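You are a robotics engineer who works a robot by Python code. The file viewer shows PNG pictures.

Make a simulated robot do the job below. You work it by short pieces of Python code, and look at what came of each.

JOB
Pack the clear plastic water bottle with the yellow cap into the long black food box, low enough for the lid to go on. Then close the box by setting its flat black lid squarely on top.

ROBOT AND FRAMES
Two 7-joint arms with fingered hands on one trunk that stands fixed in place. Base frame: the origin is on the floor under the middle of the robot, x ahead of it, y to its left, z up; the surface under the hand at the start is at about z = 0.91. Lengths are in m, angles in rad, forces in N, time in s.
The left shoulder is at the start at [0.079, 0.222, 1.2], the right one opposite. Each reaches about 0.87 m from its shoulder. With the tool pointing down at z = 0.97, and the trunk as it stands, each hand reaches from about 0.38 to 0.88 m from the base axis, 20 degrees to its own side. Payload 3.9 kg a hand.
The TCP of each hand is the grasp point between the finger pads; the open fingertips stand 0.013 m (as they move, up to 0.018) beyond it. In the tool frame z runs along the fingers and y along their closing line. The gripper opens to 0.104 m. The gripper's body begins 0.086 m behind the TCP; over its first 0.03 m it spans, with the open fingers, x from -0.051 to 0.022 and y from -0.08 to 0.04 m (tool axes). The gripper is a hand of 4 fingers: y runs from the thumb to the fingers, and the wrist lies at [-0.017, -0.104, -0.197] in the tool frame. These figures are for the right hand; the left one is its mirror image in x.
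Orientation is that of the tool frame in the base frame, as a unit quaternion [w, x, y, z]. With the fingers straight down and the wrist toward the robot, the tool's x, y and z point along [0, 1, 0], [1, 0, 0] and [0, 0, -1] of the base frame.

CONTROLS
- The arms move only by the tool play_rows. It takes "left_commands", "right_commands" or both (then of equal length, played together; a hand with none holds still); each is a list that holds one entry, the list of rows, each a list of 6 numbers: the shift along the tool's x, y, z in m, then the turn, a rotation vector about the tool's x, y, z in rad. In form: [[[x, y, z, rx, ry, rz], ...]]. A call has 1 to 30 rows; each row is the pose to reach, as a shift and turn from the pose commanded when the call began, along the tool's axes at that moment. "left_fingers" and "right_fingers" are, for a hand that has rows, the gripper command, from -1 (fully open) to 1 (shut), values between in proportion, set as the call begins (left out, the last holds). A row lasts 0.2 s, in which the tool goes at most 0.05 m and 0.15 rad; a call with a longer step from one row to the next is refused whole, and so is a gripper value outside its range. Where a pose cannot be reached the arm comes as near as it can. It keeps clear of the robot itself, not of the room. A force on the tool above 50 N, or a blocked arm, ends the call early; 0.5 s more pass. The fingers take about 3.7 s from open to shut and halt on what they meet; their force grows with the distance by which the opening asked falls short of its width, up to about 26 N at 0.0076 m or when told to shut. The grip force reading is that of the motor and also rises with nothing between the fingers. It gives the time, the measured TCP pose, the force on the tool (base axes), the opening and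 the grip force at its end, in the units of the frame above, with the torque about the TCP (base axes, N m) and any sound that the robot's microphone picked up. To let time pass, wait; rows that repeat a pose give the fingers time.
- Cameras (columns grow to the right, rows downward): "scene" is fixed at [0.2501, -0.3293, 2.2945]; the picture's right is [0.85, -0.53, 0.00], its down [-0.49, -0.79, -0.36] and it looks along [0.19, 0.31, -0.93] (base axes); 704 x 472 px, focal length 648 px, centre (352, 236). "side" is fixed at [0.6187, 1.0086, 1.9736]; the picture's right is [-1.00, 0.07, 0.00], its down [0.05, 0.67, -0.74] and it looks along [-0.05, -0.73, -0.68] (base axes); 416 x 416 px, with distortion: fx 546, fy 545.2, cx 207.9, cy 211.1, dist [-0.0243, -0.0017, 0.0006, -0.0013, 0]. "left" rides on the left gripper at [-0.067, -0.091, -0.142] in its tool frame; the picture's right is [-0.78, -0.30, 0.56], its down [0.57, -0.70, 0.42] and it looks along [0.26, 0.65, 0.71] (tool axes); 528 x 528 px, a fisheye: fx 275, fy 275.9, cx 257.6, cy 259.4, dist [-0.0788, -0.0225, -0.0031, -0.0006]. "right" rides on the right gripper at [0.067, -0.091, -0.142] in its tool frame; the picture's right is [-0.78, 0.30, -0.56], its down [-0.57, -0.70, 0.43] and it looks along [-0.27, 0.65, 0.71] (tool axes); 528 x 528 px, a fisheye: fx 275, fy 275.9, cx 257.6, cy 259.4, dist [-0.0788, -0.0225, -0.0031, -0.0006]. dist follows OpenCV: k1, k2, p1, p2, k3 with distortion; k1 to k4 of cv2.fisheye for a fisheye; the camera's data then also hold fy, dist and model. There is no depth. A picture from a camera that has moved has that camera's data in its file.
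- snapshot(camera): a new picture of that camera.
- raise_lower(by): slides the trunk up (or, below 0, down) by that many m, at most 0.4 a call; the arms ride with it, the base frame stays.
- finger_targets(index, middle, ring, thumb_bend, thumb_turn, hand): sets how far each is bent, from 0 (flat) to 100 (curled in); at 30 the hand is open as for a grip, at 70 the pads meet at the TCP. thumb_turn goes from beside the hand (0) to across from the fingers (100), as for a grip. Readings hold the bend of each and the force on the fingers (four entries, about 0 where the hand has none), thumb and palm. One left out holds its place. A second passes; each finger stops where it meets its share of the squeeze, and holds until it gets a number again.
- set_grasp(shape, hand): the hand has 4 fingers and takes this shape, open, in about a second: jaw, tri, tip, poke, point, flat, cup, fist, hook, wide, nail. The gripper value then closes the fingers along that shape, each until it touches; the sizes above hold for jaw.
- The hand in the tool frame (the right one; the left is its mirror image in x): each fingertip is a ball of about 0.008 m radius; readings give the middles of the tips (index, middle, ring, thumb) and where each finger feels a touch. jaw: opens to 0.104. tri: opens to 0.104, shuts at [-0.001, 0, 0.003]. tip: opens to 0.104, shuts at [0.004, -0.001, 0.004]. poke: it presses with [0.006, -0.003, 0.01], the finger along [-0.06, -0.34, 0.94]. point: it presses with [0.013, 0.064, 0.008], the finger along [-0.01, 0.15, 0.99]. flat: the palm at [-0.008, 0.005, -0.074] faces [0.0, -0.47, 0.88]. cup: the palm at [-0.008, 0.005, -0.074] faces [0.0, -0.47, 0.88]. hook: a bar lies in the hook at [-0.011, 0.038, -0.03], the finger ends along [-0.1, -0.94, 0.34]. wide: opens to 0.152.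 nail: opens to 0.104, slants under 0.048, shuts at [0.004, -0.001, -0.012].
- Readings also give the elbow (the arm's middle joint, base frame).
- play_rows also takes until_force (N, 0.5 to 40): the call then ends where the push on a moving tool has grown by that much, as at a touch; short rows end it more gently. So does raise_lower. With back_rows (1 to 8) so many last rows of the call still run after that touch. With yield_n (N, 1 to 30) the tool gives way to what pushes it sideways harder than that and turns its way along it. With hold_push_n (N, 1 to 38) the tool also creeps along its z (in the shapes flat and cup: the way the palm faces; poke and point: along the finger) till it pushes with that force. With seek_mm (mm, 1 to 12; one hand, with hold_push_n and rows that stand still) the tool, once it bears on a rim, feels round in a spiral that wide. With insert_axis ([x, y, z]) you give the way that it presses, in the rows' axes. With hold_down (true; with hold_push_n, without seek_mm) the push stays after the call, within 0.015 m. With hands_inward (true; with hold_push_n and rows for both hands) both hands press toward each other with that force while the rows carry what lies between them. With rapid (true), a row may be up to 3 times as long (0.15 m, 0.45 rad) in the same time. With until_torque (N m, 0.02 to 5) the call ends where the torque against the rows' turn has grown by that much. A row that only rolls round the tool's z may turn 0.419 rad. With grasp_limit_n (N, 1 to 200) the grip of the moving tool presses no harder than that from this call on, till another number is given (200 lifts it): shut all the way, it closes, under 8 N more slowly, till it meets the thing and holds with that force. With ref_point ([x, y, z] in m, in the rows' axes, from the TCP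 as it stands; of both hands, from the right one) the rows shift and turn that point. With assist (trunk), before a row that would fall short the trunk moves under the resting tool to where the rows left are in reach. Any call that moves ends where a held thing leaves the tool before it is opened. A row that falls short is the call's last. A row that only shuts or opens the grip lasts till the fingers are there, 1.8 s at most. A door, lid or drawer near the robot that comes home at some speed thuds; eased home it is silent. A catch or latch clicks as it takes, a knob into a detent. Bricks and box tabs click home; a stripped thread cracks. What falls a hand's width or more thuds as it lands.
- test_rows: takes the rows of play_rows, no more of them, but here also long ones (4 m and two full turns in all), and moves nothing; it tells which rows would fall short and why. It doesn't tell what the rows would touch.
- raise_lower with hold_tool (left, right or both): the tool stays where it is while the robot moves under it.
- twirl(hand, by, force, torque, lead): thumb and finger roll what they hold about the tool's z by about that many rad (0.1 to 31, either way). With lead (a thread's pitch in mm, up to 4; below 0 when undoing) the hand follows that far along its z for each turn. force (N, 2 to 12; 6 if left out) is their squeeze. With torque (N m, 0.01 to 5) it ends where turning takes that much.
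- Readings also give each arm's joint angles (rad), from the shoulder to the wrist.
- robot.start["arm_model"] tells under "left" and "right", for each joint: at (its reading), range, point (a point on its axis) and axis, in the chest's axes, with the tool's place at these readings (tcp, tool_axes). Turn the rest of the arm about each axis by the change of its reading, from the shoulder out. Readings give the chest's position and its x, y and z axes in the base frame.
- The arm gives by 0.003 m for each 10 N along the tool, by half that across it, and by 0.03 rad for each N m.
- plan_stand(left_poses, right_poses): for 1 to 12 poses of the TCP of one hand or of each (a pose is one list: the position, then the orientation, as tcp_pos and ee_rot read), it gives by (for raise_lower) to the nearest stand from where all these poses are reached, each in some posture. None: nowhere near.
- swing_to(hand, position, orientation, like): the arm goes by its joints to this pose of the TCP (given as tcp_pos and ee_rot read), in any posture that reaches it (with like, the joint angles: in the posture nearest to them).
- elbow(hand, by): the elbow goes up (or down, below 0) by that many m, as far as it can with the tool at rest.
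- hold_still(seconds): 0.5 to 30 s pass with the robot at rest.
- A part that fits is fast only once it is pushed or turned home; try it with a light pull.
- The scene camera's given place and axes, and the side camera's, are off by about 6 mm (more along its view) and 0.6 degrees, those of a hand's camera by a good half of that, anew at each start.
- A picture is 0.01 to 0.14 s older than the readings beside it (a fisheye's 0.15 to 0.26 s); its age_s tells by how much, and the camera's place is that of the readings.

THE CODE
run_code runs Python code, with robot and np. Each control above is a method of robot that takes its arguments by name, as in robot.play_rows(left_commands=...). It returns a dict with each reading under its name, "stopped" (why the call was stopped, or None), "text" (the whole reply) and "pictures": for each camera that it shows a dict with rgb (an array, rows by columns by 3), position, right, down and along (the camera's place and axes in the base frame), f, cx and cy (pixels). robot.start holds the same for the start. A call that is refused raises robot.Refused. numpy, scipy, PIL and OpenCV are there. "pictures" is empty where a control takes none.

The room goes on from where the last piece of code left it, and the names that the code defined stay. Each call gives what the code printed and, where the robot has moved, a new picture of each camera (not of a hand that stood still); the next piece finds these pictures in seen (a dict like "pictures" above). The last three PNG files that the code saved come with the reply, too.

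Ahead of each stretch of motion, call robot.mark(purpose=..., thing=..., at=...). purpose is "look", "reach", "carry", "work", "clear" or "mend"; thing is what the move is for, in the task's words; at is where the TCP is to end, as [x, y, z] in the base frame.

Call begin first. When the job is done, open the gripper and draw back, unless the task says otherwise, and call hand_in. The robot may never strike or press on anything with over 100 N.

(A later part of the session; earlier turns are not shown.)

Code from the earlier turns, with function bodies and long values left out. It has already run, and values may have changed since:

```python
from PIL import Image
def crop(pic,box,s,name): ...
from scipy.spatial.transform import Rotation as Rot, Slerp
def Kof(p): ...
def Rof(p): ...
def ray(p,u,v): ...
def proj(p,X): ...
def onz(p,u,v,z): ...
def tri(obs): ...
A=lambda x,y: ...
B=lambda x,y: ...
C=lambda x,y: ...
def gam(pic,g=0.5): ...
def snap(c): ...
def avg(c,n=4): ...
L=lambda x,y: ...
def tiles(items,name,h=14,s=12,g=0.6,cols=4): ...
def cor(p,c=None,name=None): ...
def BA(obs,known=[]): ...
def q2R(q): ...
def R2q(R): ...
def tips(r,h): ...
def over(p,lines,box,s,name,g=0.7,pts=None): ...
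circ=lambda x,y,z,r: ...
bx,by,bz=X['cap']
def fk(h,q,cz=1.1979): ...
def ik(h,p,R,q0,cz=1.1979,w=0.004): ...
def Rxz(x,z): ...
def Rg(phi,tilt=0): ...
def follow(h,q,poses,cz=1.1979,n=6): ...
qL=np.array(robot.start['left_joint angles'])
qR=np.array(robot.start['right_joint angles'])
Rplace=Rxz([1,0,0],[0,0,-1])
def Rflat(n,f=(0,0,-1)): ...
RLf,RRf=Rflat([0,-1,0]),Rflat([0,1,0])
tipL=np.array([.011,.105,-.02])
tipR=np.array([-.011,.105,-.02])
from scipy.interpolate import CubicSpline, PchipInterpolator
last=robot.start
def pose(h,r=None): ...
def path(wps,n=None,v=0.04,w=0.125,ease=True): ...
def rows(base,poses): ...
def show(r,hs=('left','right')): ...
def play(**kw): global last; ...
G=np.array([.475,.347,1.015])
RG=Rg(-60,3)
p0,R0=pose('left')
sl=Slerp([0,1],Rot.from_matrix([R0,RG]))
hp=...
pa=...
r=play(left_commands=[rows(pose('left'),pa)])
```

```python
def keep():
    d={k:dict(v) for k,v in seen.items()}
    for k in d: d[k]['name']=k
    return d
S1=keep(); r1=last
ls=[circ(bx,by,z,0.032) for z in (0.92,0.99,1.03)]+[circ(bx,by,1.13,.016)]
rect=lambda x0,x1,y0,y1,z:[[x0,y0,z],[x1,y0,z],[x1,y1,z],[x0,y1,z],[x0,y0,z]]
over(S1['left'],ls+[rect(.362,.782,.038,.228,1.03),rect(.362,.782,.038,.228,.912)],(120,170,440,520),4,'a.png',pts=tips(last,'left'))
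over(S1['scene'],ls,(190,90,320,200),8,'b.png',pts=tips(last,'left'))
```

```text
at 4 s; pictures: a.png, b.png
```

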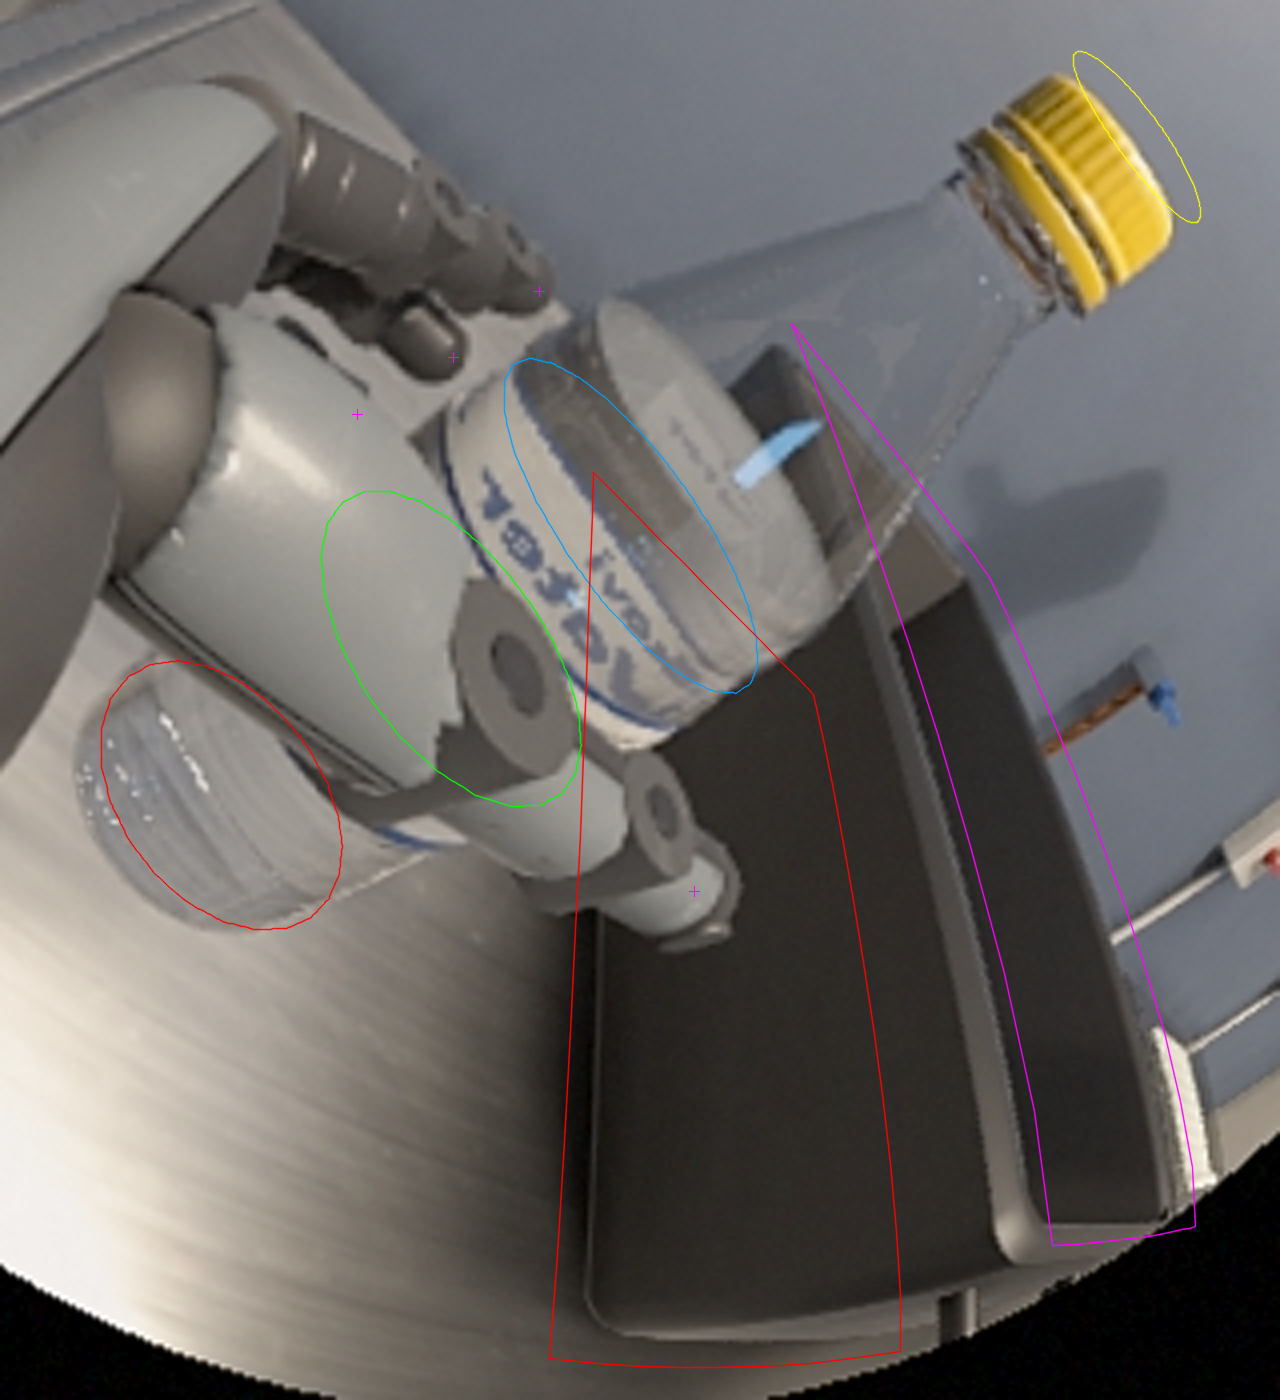

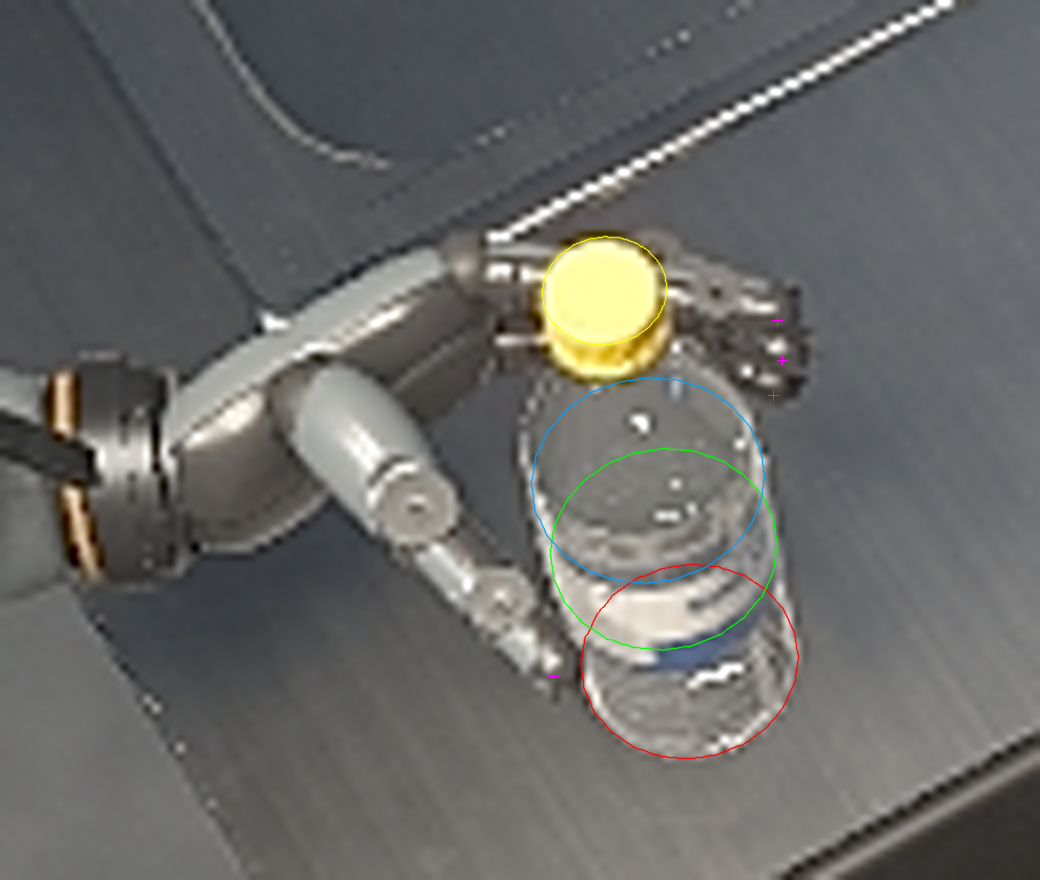

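```python
robot.mark(purpose='reach',thing='clear plastic water bottle with the yellow cap',at=G.tolist())
r=play(left_commands=[[[0]*6]],left_fingers=1,grasp_limit_n=20); show(r,['left'])
```

```text
t 7.1 stopped None
left {'tcp_pos': [0.4765, 0.3451, 1.015], 'ee_rot': [0.597, 0.363, 0.628, -0.343], 'ft_force': [0.5, 0.4, 0.3], 'mean force': [0.31, -0.17, 0.31], 'ft_torque': [-0.01, -0.03, 0.0], 'width': 0.0543, 'grip_force': 19.8, 'shape': 'jaw', 'bend': [52.0, 52.0, 51.0, 47.0, 100.0], 'finger forces': [10.4, 6.4, 2.2, 0.0, 17.7, 0.0], 'fingertips': [[-0.01, 0.0317, 0.0048], [0.011, 0.0306, 0.0036], [0.0322, 0.0341, 0.0005], [0.0002, -0.0394, 0.0034]], 'touch': [[-0.0095, 0.0261, 0.0031], [0.0109, 0.0257, 0.0026], [0.0322, 0.0264, -0.0004], [-0.0002, -0.0342, -0.0003]], 'joint angles': [-0.351, 0.208, 0.557, 2.258, 1.52, -0.923, 0.611], 'elbow': [-0.0148, 0.2976, 0.9274]}
["left joints allow a turn about the tool's z of: [3.316, -2.967]", 'trunk travel left (down, up): [-0.651, 0.289]', 'chest position: [0.0005, 0.0002, 1.1976]']
at 7 s; pictures: scene, left, side
```

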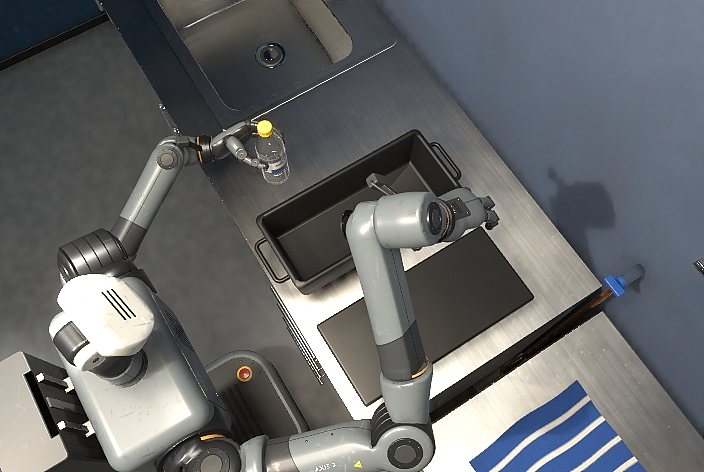

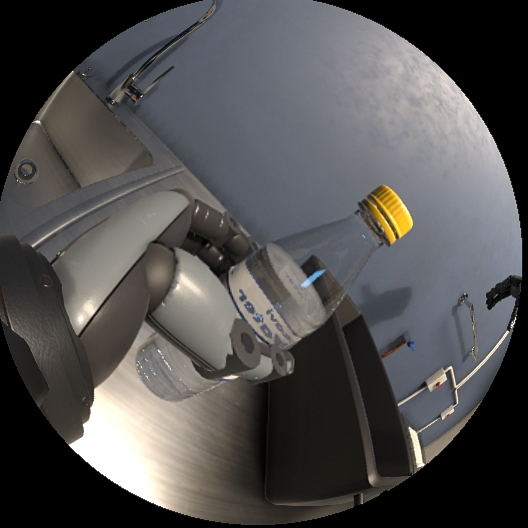

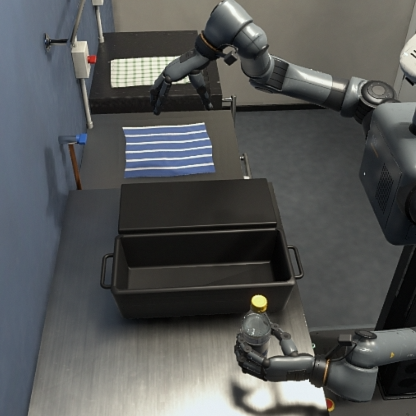

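```python
S2=keep(); r2=last
p0,R0=pose('left'); b=R0.T@[0,0,-1.]; print(b)
Rb=Rxz(b,np.array([0,0,1.])-b*b[2]); RP=Rplace@Rb.T
sl=Slerp([0,1],Rot.from_matrix([R0,RP]))
tgt=np.array([.572,.131,1.13])
pa=path([(p0,R0),(p0+[0.003,0,.05],R0),([.50,.32,1.14],sl(.2).as_matrix()),([.55,.21,1.16],sl(.65).as_matrix()),(tgt,RP)],v=0.025,w=0.1)
q=np.array(last['left_joint angles'])
for p,R in pa:
    W=p+np.outer(np.linspace(-.11,.108,12),R@b)
    dy=np.maximum(W[:,1]-.228,0); dz=np.maximum(W[:,2]-1.026,0)
    q,e=ik('left',p,R,q)
    print(p.round(3),round(float(np.hypot(dy,dz).min()-.033),3),q.round(2))
rw=rows((p0,R0),pa); t=robot.test_rows(left_commands=[rw])['text']; print(len(pa),t)
if t.startswith('every row'):
    robot.mark(purpose='carry',thing='clear plastic water bottle with the yellow cap',at=tgt.tolist())
    r=play(left_commands=[rw],grasp_limit_n=25); show(r,['left'])
```

```text
[ 0.9986 -0.0026  0.0521]
[0.477 0.345 1.023] 0.084 [-0.35  0.23  0.55  2.27  1.52 -0.91  0.64]
[0.478 0.345 1.041] 0.084 [-0.35  0.27  0.56  2.3   1.5  -0.9   0.7 ]
[0.48  0.345 1.065] 0.084 [-0.34  0.31  0.57  2.33  1.48 -0.89  0.79]
[0.482 0.343 1.085] 0.086 [-0.29  0.37  0.6   2.31  1.54 -0.94  0.74]
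[0.486 0.339 1.104] 0.087 [-0.24  0.43  0.63  2.29  1.6  -0.98  0.7 ]
[0.491 0.333 1.12 ] 0.088 [-0.18  0.49  0.64  2.26  1.65 -1.03  0.65]
[0.495 0.327 1.133] 0.088 [-0.13  0.54  0.63  2.22  1.69 -1.07  0.6 ]
[0.5  0.32 1.14] 0.088 [-0.08  0.59  0.62  2.18  1.73 -1.11  0.53]
[0.504 0.313 1.143] 0.086 [-0.03  0.62  0.61  2.14  1.76 -1.15  0.46]
[0.509 0.305 1.146] 0.084 [ 0.02  0.66  0.58  2.1   1.79 -1.18  0.39]
[0.514 0.296 1.149] 0.08 [ 0.07  0.7   0.55  2.07  1.82 -1.22  0.32]
[0.518 0.286 1.152] 0.077 [ 0.12  0.73  0.52  2.03  1.84 -1.25  0.26]
[0.523 0.276 1.154] 0.073 [ 0.18  0.76  0.47  2.    1.85 -1.28  0.19]
[0.528 0.266 1.156] 0.068 [ 0.23  0.8   0.43  1.96  1.87 -1.31  0.13]
[0.533 0.255 1.157] 0.063 [ 0.29  0.83  0.37  1.93  1.88 -1.33  0.07]
[0.537 0.244 1.158] 0.06 [ 0.35  0.86  0.32  1.9   1.89 -1.36  0.01]
[0.542 0.233 1.159] 0.058 [ 0.42  0.88  0.26  1.87  1.9  -1.38 -0.04]
[0.545 0.223 1.16 ] 0.057 [ 0.48  0.91  0.19  1.84  1.91 -1.41 -0.1 ]
[0.549 0.213 1.16 ] 0.058 [ 0.55  0.93  0.13  1.82  1.91 -1.43 -0.16]
[0.552 0.204 1.16 ] 0.06 [ 0.61  0.95  0.06  1.79  1.92 -1.45 -0.21]
[0.555 0.194 1.159] 0.064 [ 0.68  0.97 -0.01  1.77  1.92 -1.47 -0.27]
[0.558 0.185 1.157] 0.067 [ 0.74  0.98 -0.08  1.75  1.92 -1.49 -0.33]
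[0.561 0.176 1.154] 0.07 [ 0.81  0.99 -0.15  1.74  1.92 -1.51 -0.39]
[0.563 0.167 1.15 ] 0.072 [ 0.87  1.   -0.23  1.72  1.91 -1.52 -0.44]
[0.566 0.158 1.146] 0.073 [ 0.93  1.   -0.31  1.71  1.91 -1.53 -0.5 ]
[0.568 0.149 1.141] 0.073 [ 0.99  1.   -0.38  1.71  1.9  -1.54 -0.55]
[0.57  0.141 1.136] 0.073 [ 1.05  1.   -0.46  1.7   1.88 -1.54 -0.6 ]
[0.571 0.134 1.132] 0.072 [ 1.1   1.   -0.53  1.7   1.88 -1.54 -0.64]
[0.572 0.131 1.13 ] 0.071 [ 1.13  1.01 -0.57  1.7   1.89 -1.52 -0.66]
29 every row is in reach
left fingertips at the last pose, as now bent (base frame): [[0.561, 0.102, 1.127], [0.582, 0.101, 1.128], [0.602, 0.099, 1.133], [0.571, 0.171, 1.128]]
t 14.0 stopped None
left {'tcp_pos': [0.5717, 0.132, 1.1312], 'ee_rot': [0.001, 1.0, 0.0, 0.025], 'ft_force': [0.7, 0.3, -3.2], 'ft_torque': [-0.02, 0.07, -0.02], 'width': 0.0422, 'grip_force': 25.3, 'shape': 'jaw', 'bend': [56.0, 55.0, 53.0, 53.0, 100.0], 'finger forces': [12.2, 8.9, 4.5, 0.1, 26.1, 0.0], 'fingertips': [[-0.0088, 0.0264, 0.0038], [0.0114, 0.0278, 0.0036], [0.032, 0.0305, -0.0001], [0.0012, -0.038, 0.0031]], 'touch': [[-0.009, 0.0225, 0.0029], [0.0117, 0.0228, 0.0017], [0.0323, 0.0253, -0.001], [0.0014, -0.0328, -0.0004]], 'joint angles': [0.993, 0.787, -0.3, 1.705, 1.669, -1.745, -0.611], 'elbow': [0.3181, 0.3746, 1.1349]}
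["left joints allow a turn about the tool's z of: [2.269, -4.014]", 'trunk travel left (down, up): [-0.651, 0.289]', 'chest position: [0.0018, 0.0016, 1.1975]']
at 14 s; pictures: scene, left, side
```

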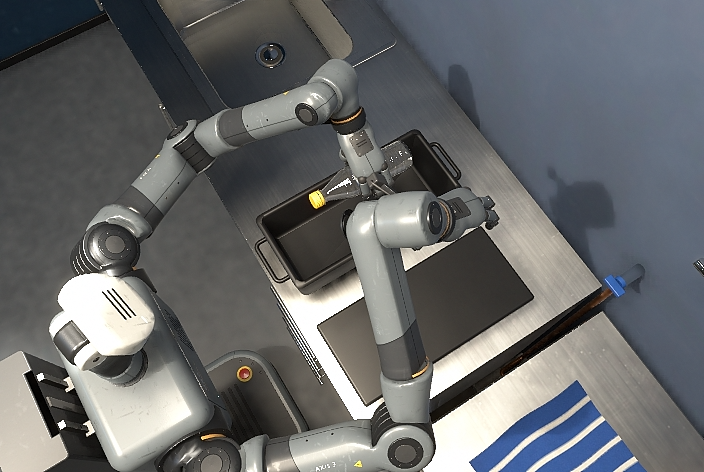

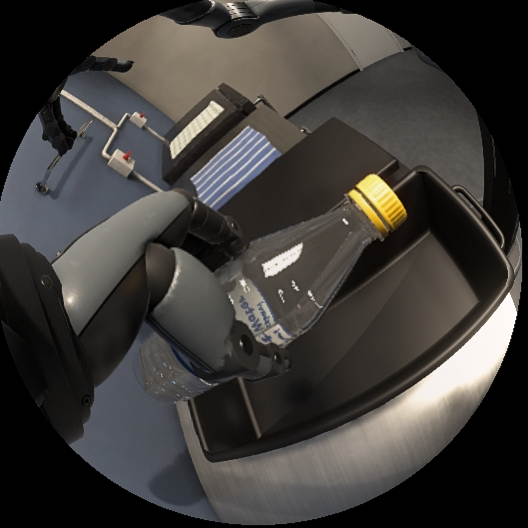

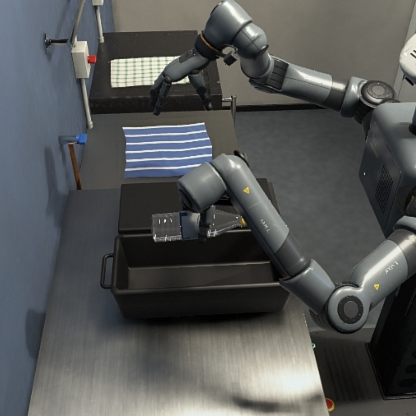

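```python
S3=keep(); r3=last
p,R=pose('left')
def cyl(c,a,ss,rr):
    a=np.array(a,float);a/=np.linalg.norm(a);u=np.cross(a,[0,0,1.]);u/=np.linalg.norm(u);v=np.cross(a,u)
    return [[c+a*s+r*(u*np.cos(t)+v*np.sin(t)) for t in np.linspace(0,2*np.pi,25)] for s,r in zip(ss,rr)]
ls=cyl(p+R@[0,-.004,0],R@b,[-.110,0,.105],[.015,.031,.03])
over(S3['left'],ls+[rect(.362,.782,.038,.228,1.025)],(110,100,528,480),3,'a.png')
over(S3['side'],ls,(130,170,280,270),8,'b.png')
over(S3['scene'],ls,(290,120,430,230),8,'c.png')
```

```text
at 14 s; pictures: a.png, b.png, c.png
```

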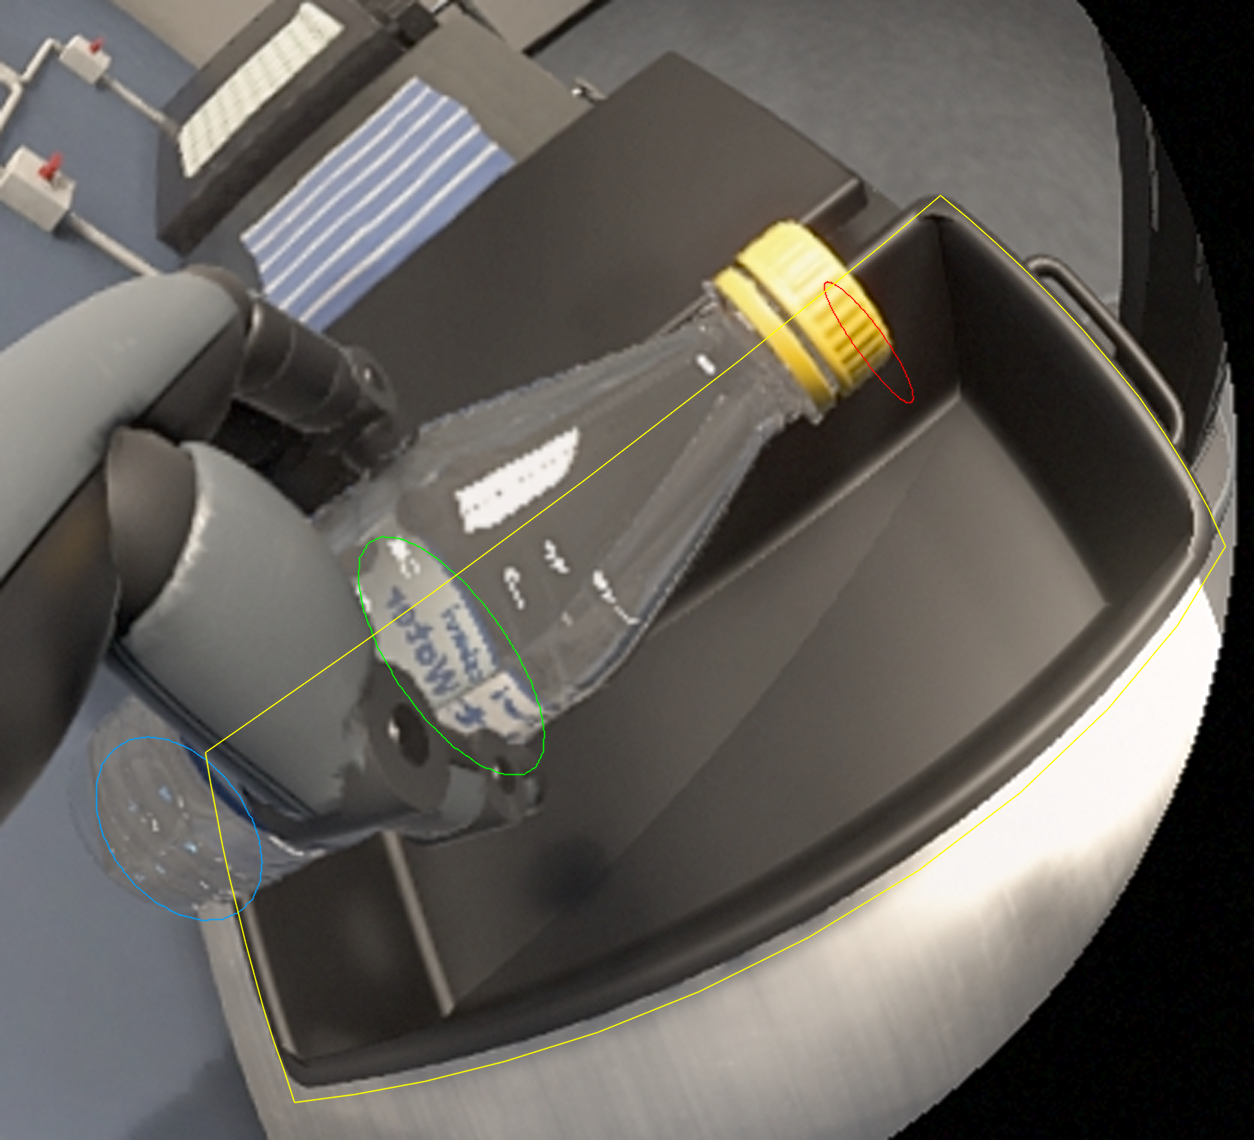

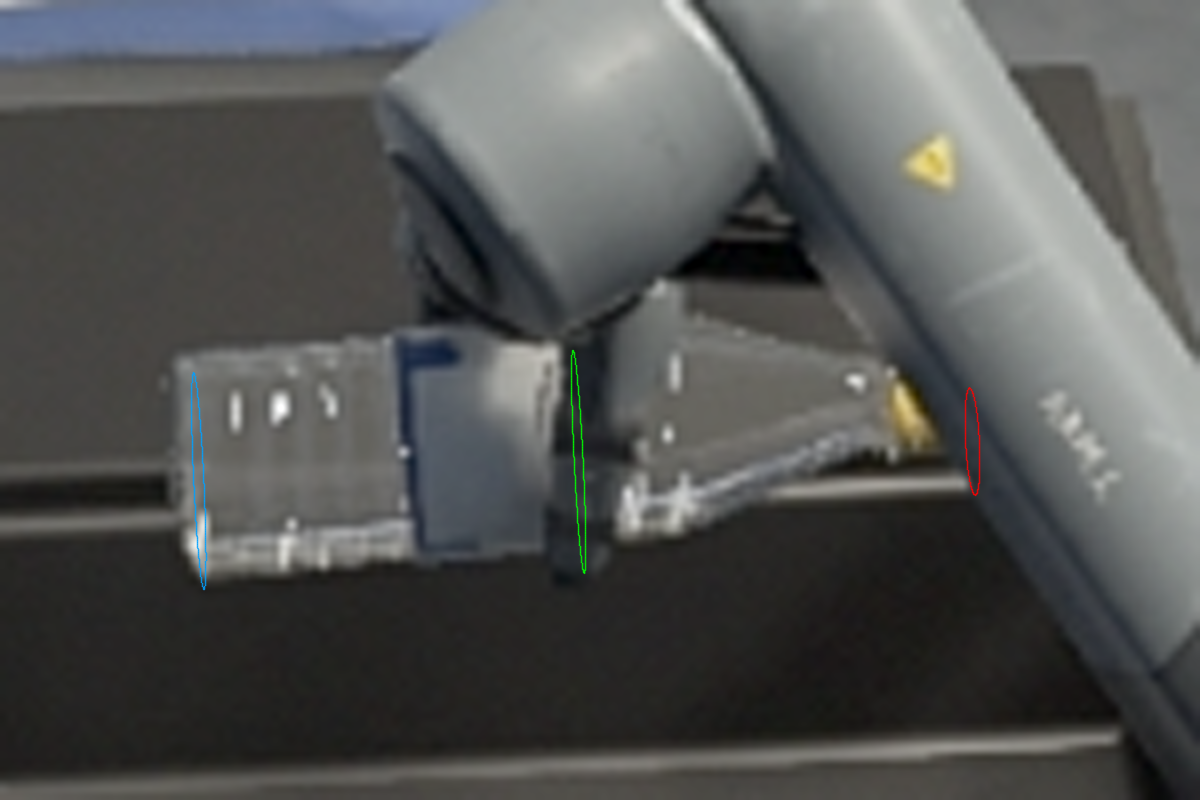

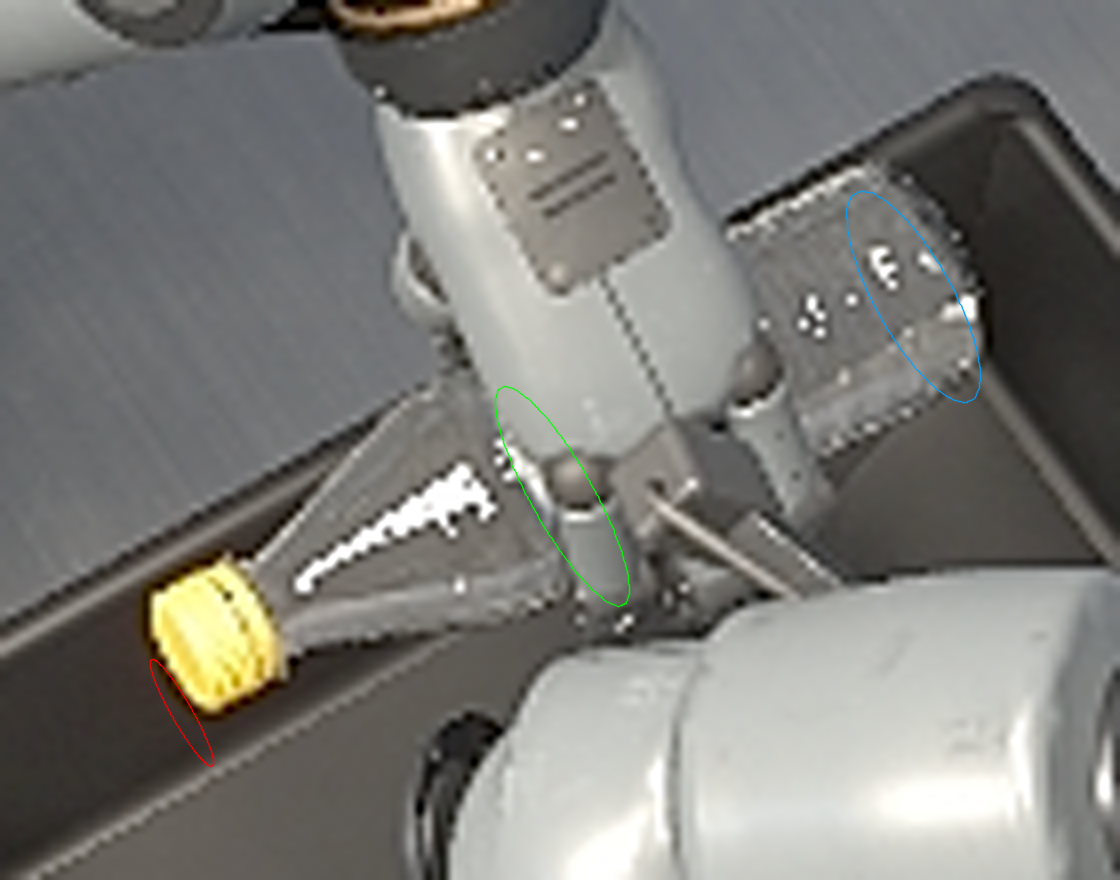

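```python
Z=lambda p,box,s,x,y:(cor(p),box[0]+(x+.5)/s-.5,box[1]+(y+.5)/s-.5)
c1=tri([Z(S3['left'],(110,100),3,815,308),Z(S3['scene'],(290,120),8,205,640)]); c2=tri([Z(S3['side'],(130,170),8,183,465),Z(S3['scene'],(290,120),8,925,275)])
print(c1,c2)
RP2=Rot.from_rotvec([0,np.radians(-2),0]).as_matrix()@RP
robot.mark(purpose='carry',thing='clear plastic water bottle with the yellow cap',at=[.57,.133,.942])
pa=path([pose('left'),([.571,.133,1.08],RP2),([.57,.133,.962],RP2)],v=0.02)
r=play(left_commands=[rows(pose('left'),pa)],grasp_limit_n=18); show(r,['left'])
if r['stopped'] is None and abs(r['left_ft_force'][2]+3.2)<2:
    p,R=pose('left')
    r=play(left_commands=[rows((p,R),[(p-[0,0,.003*i],R) for i in range(1,12)])],until_force=2.5); show(r,['left'])
```

```text
(array([0.4715, 0.139 , 1.1564]), [0.0003, 0.0003]) (array([0.6804, 0.137 , 1.1379]), [0.0, 0.0])
t 16.7 stopped None
left {'tcp_pos': [0.5693, 0.1333, 0.961], 'ee_rot': [0.0, 0.999, -0.004, 0.043], 'ft_force': [0.4, 0.0, -3.7], 'ft_torque': [0.0, 0.12, -0.03], 'width': 0.0452, 'grip_force': 18.4, 'shape': 'jaw', 'bend': [56.0, 54.0, 52.0, 51.0, 100.0], 'finger forces': [9.6, 7.0, 3.0, 0.0, 20.0, 0.1], 'fingertips': [[-0.0093, 0.0266, 0.0033], [0.0114, 0.0278, 0.0036], [0.0326, 0.0312, -0.0004], [-0.0004, -0.0377, 0.0021]], 'touch': [[-0.009, 0.0216, 0.0026], [0.0111, 0.0225, 0.0035], [0.032, 0.0237, -0.0005], [0.0005, -0.0325, 0.0]], 'joint angles': [0.668, 0.757, -0.41, 1.791, 1.463, -1.497, -0.813], 'elbow': [0.2704, 0.3894, 1.0566]}
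["left joints allow a turn about the tool's z of: [2.443, -2.269]", 'trunk travel left (down, up): [-0.651, 0.289]', 'chest position: [0.0018, 0.0016, 1.1975]']
t 18.7 stopped stopped in row 8 (left hand): the force on the tool changed by as much as was asked; the commanded pose now lies on the row's line, as far along as the tool got
left {'tcp_pos': [0.569, 0.1325, 0.9445], 'ee_rot': [-0.001, 0.999, -0.003, 0.046], 'ft_force': [0.3, 0.6, -3.9], 'ft_torque': [0.03, -0.03, -0.02], 'width': 0.0445, 'grip_force': 17.6, 'shape': 'jaw', 'bend': [55.0, 55.0, 53.0, 51.0, 100.0], 'finger forces': [9.1, 7.8, 2.2, 0.0, 19.6, 0.0], 'fingertips': [[-0.0093, 0.0266, 0.0033], [0.0114, 0.0278, 0.0036], [0.0316, 0.0297, 0.0001], [-0.0004, -0.0377, 0.0021]], 'touch': [[-0.0092, 0.0224, 0.0019], [0.0114, 0.0225, 0.0025], [0.0324, 0.025, -0.0014], [-0.0005, -0.0331, 0.0009]], 'joint angles': [0.648, 0.75, -0.426, 1.784, 1.442, -1.473, -0.834], 'elbow': [0.2631, 0.3906, 1.0479]}
["left joints allow a turn about the tool's z of: [2.443, -2.443]", 'trunk travel left (down, up): [-0.651, 0.289]', 'chest position: [0.0018, 0.0015, 1.1974]', "stopped in row 8 (left hand): the force on the tool changed by as much as was asked; the commanded pose now lies on the row's line, as far along as the tool got"]
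at 19 s; pictures: scene, left, side
```

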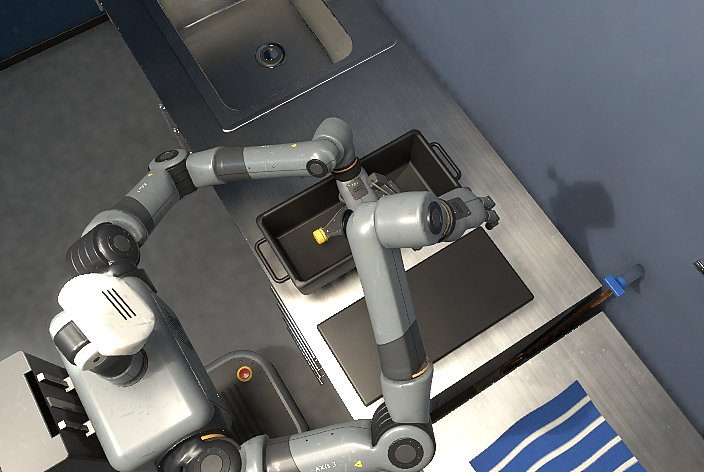

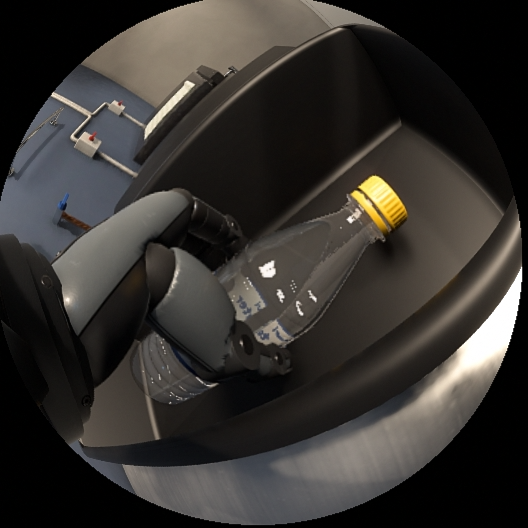

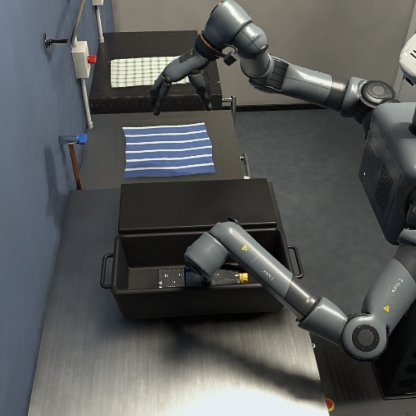

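```python
S4=keep(); r4=last
p,R=pose('left')
ps=[(p-[0,0,.0015*i],Rot.from_rotvec([0,np.radians(-2.2)*min(i/3,1),0]).as_matrix()@R) for i in range(1,5)]
r=play(left_commands=[rows((p,R),ps)],until_force=4); show(r,['left'])
```

```text
t 19.8 stopped stopped in row 3 (left hand): the force on the tool changed by as much as was asked; the commanded pose now lies on the row's line, as far along as the tool got
left {'tcp_pos': [0.5685, 0.1329, 0.9442], 'ee_rot': [0.0, 0.999, -0.003, 0.053], 'ft_force': [1.8, -0.3, -2.6], 'ft_torque': [-0.01, 0.0, 0.01], 'width': 0.0453, 'grip_force': 18.3, 'shape': 'jaw', 'bend': [55.0, 55.0, 53.0, 51.0, 100.0], 'finger forces': [9.6, 7.3, 2.4, 0.0, 19.6, 0.1], 'fingertips': [[-0.0093, 0.0266, 0.0033], [0.0114, 0.0278, 0.0036], [0.0322, 0.0313, -0.0002], [-0.0004, -0.0377, 0.0021]], 'touch': [[-0.0093, 0.0212, 0.0021], [0.0111, 0.0235, 0.0022], [0.0318, 0.0247, -0.0022], [0.0003, -0.0324, 0.0008]], 'joint angles': [0.639, 0.754, -0.424, 1.796, 1.435, -1.463, -0.838], 'elbow': [0.2595, 0.3916, 1.0496]}
["left joints allow a turn about the tool's z of: [2.618, -2.793]", 'trunk travel left (down, up): [-0.651, 0.289]', 'chest position: [0.0013, 0.0015, 1.1974]', "stopped in row 3 (left hand): the force on the tool changed by as much as was asked; the commanded pose now lies on the row's line, as far along as the tool got"]
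at 20 s; pictures: scene, side
```

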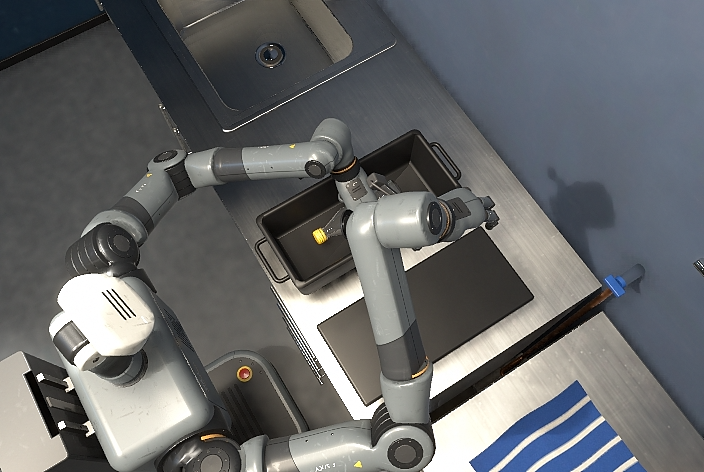

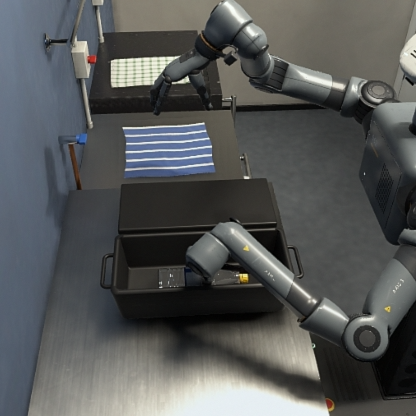

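```python
p,R=pose('left')
robot.mark(purpose='clear',thing='clear plastic water bottle with the yellow cap',at=(p-[0,0,.002]).tolist())
r=play(left_commands=[rows((p,R),[(p-[0,0,.002],R)]*7)],left_fingers=-0.56); show(r,['left'])
s=snap('left'); Image.fromarray(gam(s,.7)['rgb']).resize((1056,1056)).save('a.png')
```

```text
t 21.9 stopped None
left {'tcp_pos': [0.5697, 0.1335, 0.9434], 'ee_rot': [0.001, 0.998, -0.001, 0.056], 'ft_force': [0.8, 0.0, 0.1], 'mean force': [0.09, -0.05, 0.12], 'ft_torque': [0.02, -0.02, -0.02], 'width': 0.0801, 'grip_force': 0.0, 'shape': 'jaw', 'bend': [39.0, 39.0, 39.0, 40.0, 98.0], 'finger forces': [0.0, 0.0, 0.0, 0.0, 0.1, 0.1], 'fingertips': [[-0.0111, 0.0481, 0.0037], [0.0105, 0.0485, 0.0041], [0.0336, 0.0483, 0.0001], [0.0002, -0.0489, 0.0038]], 'joint angles': [0.63, 0.754, -0.424, 1.799, 1.429, -1.452, -0.845], 'elbow': [0.2593, 0.3894, 1.046]}
["left joints allow a turn about the tool's z of: [2.618, -2.793]", 'trunk travel left (down, up): [-0.651, 0.289]', 'chest position: [0.0003, -0.0004, 1.1977]']
at 22 s; pictures: scene, left, side, a.png
```

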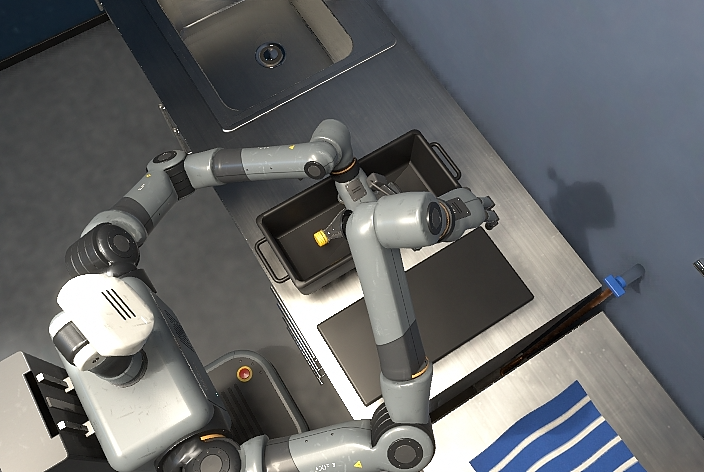

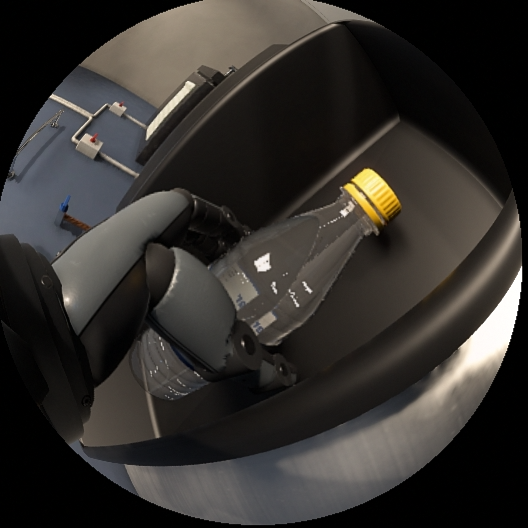

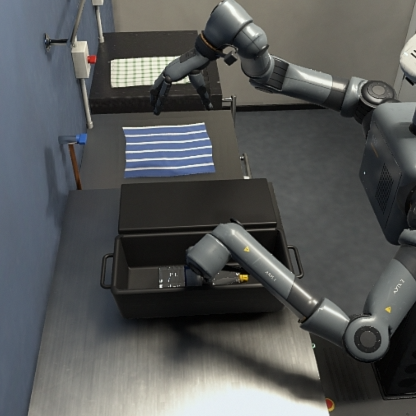

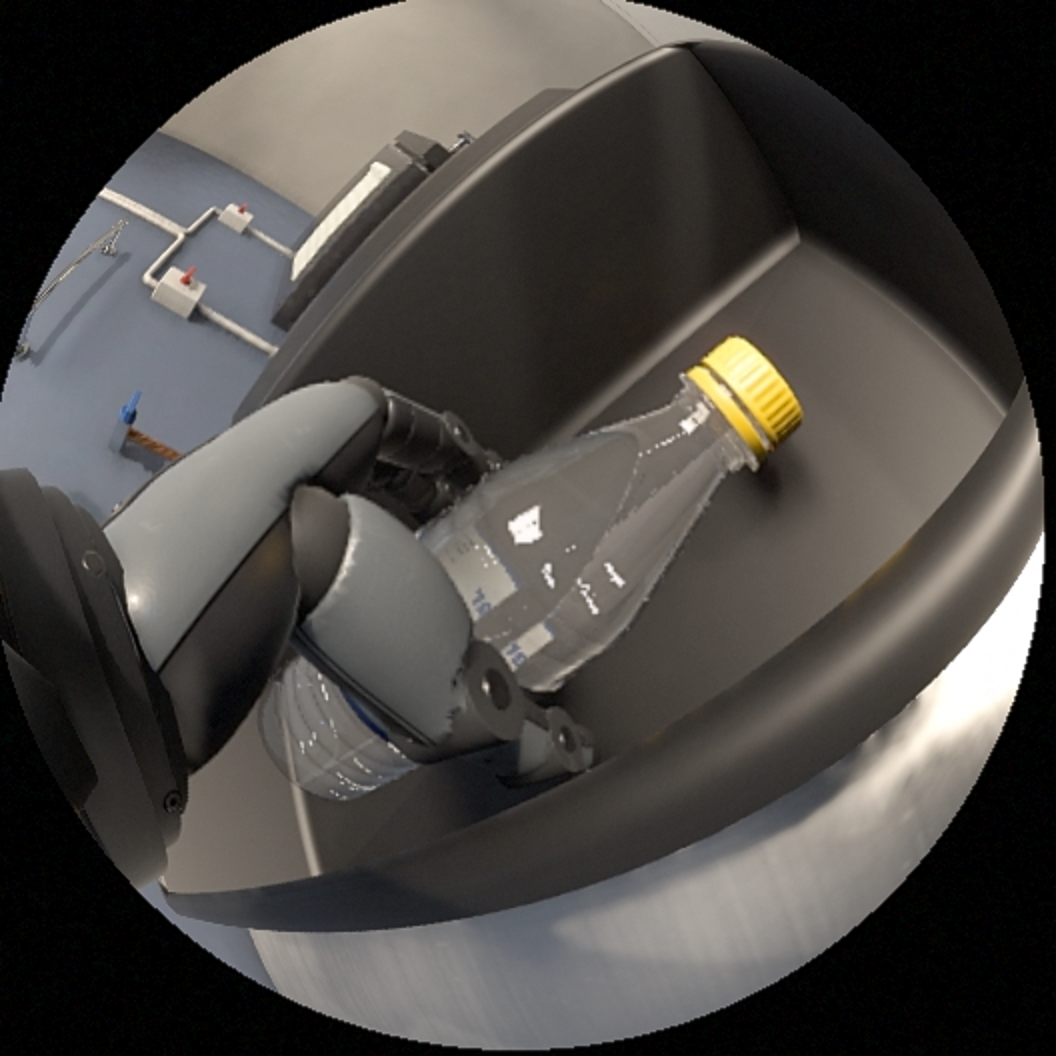

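```python
S5=keep(); r5=last
p,R=pose('left')
tgt=np.array([.57,.133,1.10])
robot.mark(purpose='clear',thing='clear plastic water bottle with the yellow cap',at=tgt.tolist())
r=play(left_commands=[rows((p,R),path([(p,R),(tgt,R)],v=0.025))]); show(r,['left'])
if r['stopped'] is None:
    robot.mark(purpose='reach',thing='flat black lid',at=[.58,-.08,1.05])
    last=robot.set_grasp(shape='flat',hand='left'); last=robot.set_grasp(shape='flat',hand='right'); show(last)
```

```text
t 24.0 stopped None
left {'tcp_pos': [0.5715, 0.1325, 1.1006], 'ee_rot': [0.001, 0.998, -0.001, 0.056], 'ft_force': [-0.2, 0.0, 0.4], 'ft_torque': [-0.02, 0.0, 0.0], 'width': 0.0801, 'grip_force': 0.0, 'shape': 'jaw', 'bend': [39.0, 39.0, 39.0, 40.0, 98.0], 'finger forces': [0.0, 0.1, 0.0, 0.0, 0.0, 0.0], 'fingertips': [[-0.0111, 0.0481, 0.0037], [0.0105, 0.0485, 0.0041], [0.0336, 0.0483, 0.0001], [0.0002, -0.0489, 0.0038]], 'joint angles': [0.902, 0.794, -0.304, 1.784, 1.604, -1.674, -0.66], 'elbow': [0.3054, 0.3855, 1.1103]}
["left joints allow a turn about the tool's z of: [2.443, -4.014]", 'trunk travel left (down, up): [-0.651, 0.289]', 'chest position: [0.0004, -0.0003, 1.1977]']
t 25.8 stopped None
left {'tcp_pos': [0.5715, 0.1325, 1.1005], 'ee_rot': [0.001, 0.998, -0.001, 0.056], 'ft_force': [-0.7, -0.1, -0.4], 'ft_torque': [0.0, 0.01, 0.01], 'width': 0.0961, 'grip_force': 0.1, 'shape': 'flat', 'bend': [0.0, 0.0, 0.0, 70.0, 1.0], 'finger forces': [0.1, 0.1, 0.1, 0.0, 0.0, 0.0], 'fingertips': [[-0.0162, 0.0952, -0.0243], [0.0105, 0.1046, -0.0185], [0.039, 0.0964, -0.0248], [-0.0408, 0.056, -0.0465]], 'joint angles': [0.902, 0.794, -0.304, 1.784, 1.604, -1.674, -0.66], 'elbow': [0.3054, 0.3855, 1.1103]}
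right {'tcp_pos': [0.6001, -0.0839, 1.3046], 'ee_rot': [-0.002, 0.706, 0.708, 0.0], 'ft_force': [-0.1, -0.1, -0.2], 'ft_torque': [0.0, -0.02, -0.04], 'width': 0.096, 'grip_force': 0.0, 'shape': 'flat', 'bend': [1.0, 4.0, 2.0, 35.0, 6.0], 'finger forces': [0.1, 0.0, 0.0, 0.0, 0.1, 0.0], 'fingertips': [[0.0157, 0.0946, -0.0233], [-0.0112, 0.101, -0.0145], [-0.038, 0.0938, -0.02], [0.0495, 0.05, -0.043]], 'joint angles': [1.522, 0.738, -0.606, 1.662, 1.072, -1.95, 0.969], 'elbow': [0.3599, -0.3157, 1.2608]}
['trunk travel left (down, up): [-0.651, 0.289]', 'chest position: [0.0004, -0.0003, 1.1977]']
at 26 s; pictures: scene, right, left, side
```

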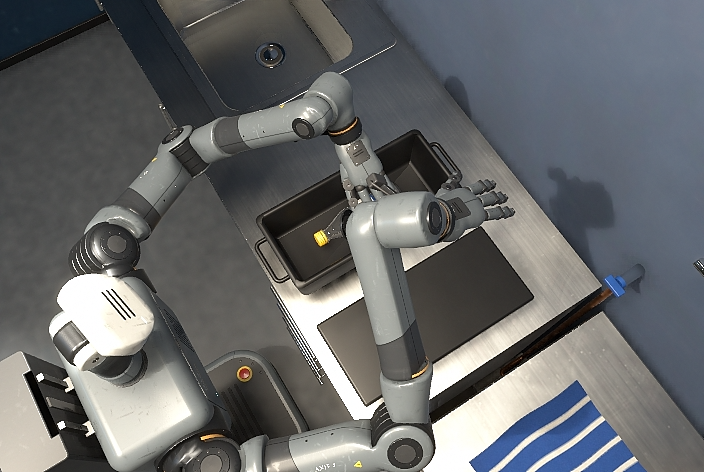

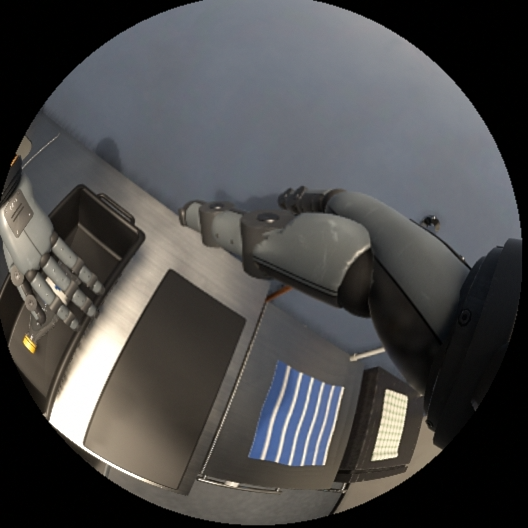

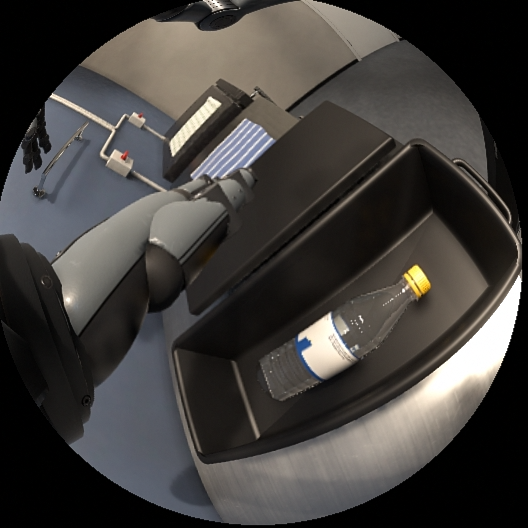

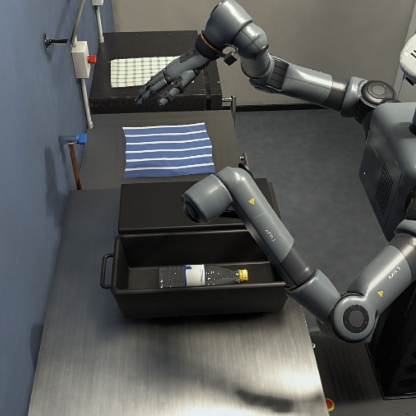

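```python
S6=keep(); r6=last
L6=avg('left'); L6['name']='left'
def slab(x0,x1,y0,y1,z0,z1): return [rect(x0,x1,y0,y1,z1),rect(x0,x1,y0,y1,z0)]
ls=slab(.3628,.7823,-.2217,-.032,.956,.971)+[rect(.362,.782,.038,.226,1.025)]
over(L6,ls,(300,85,528,300),6,'a.png',g=.55)
over(L6,ls,(150,230,330,480),6,'b.png',g=.55)
print(L6['position'])
```

```text
left 1.2969156527395165
[0.4903 0.2237 1.2326]
at 26 s; pictures: a.png, b.png
```

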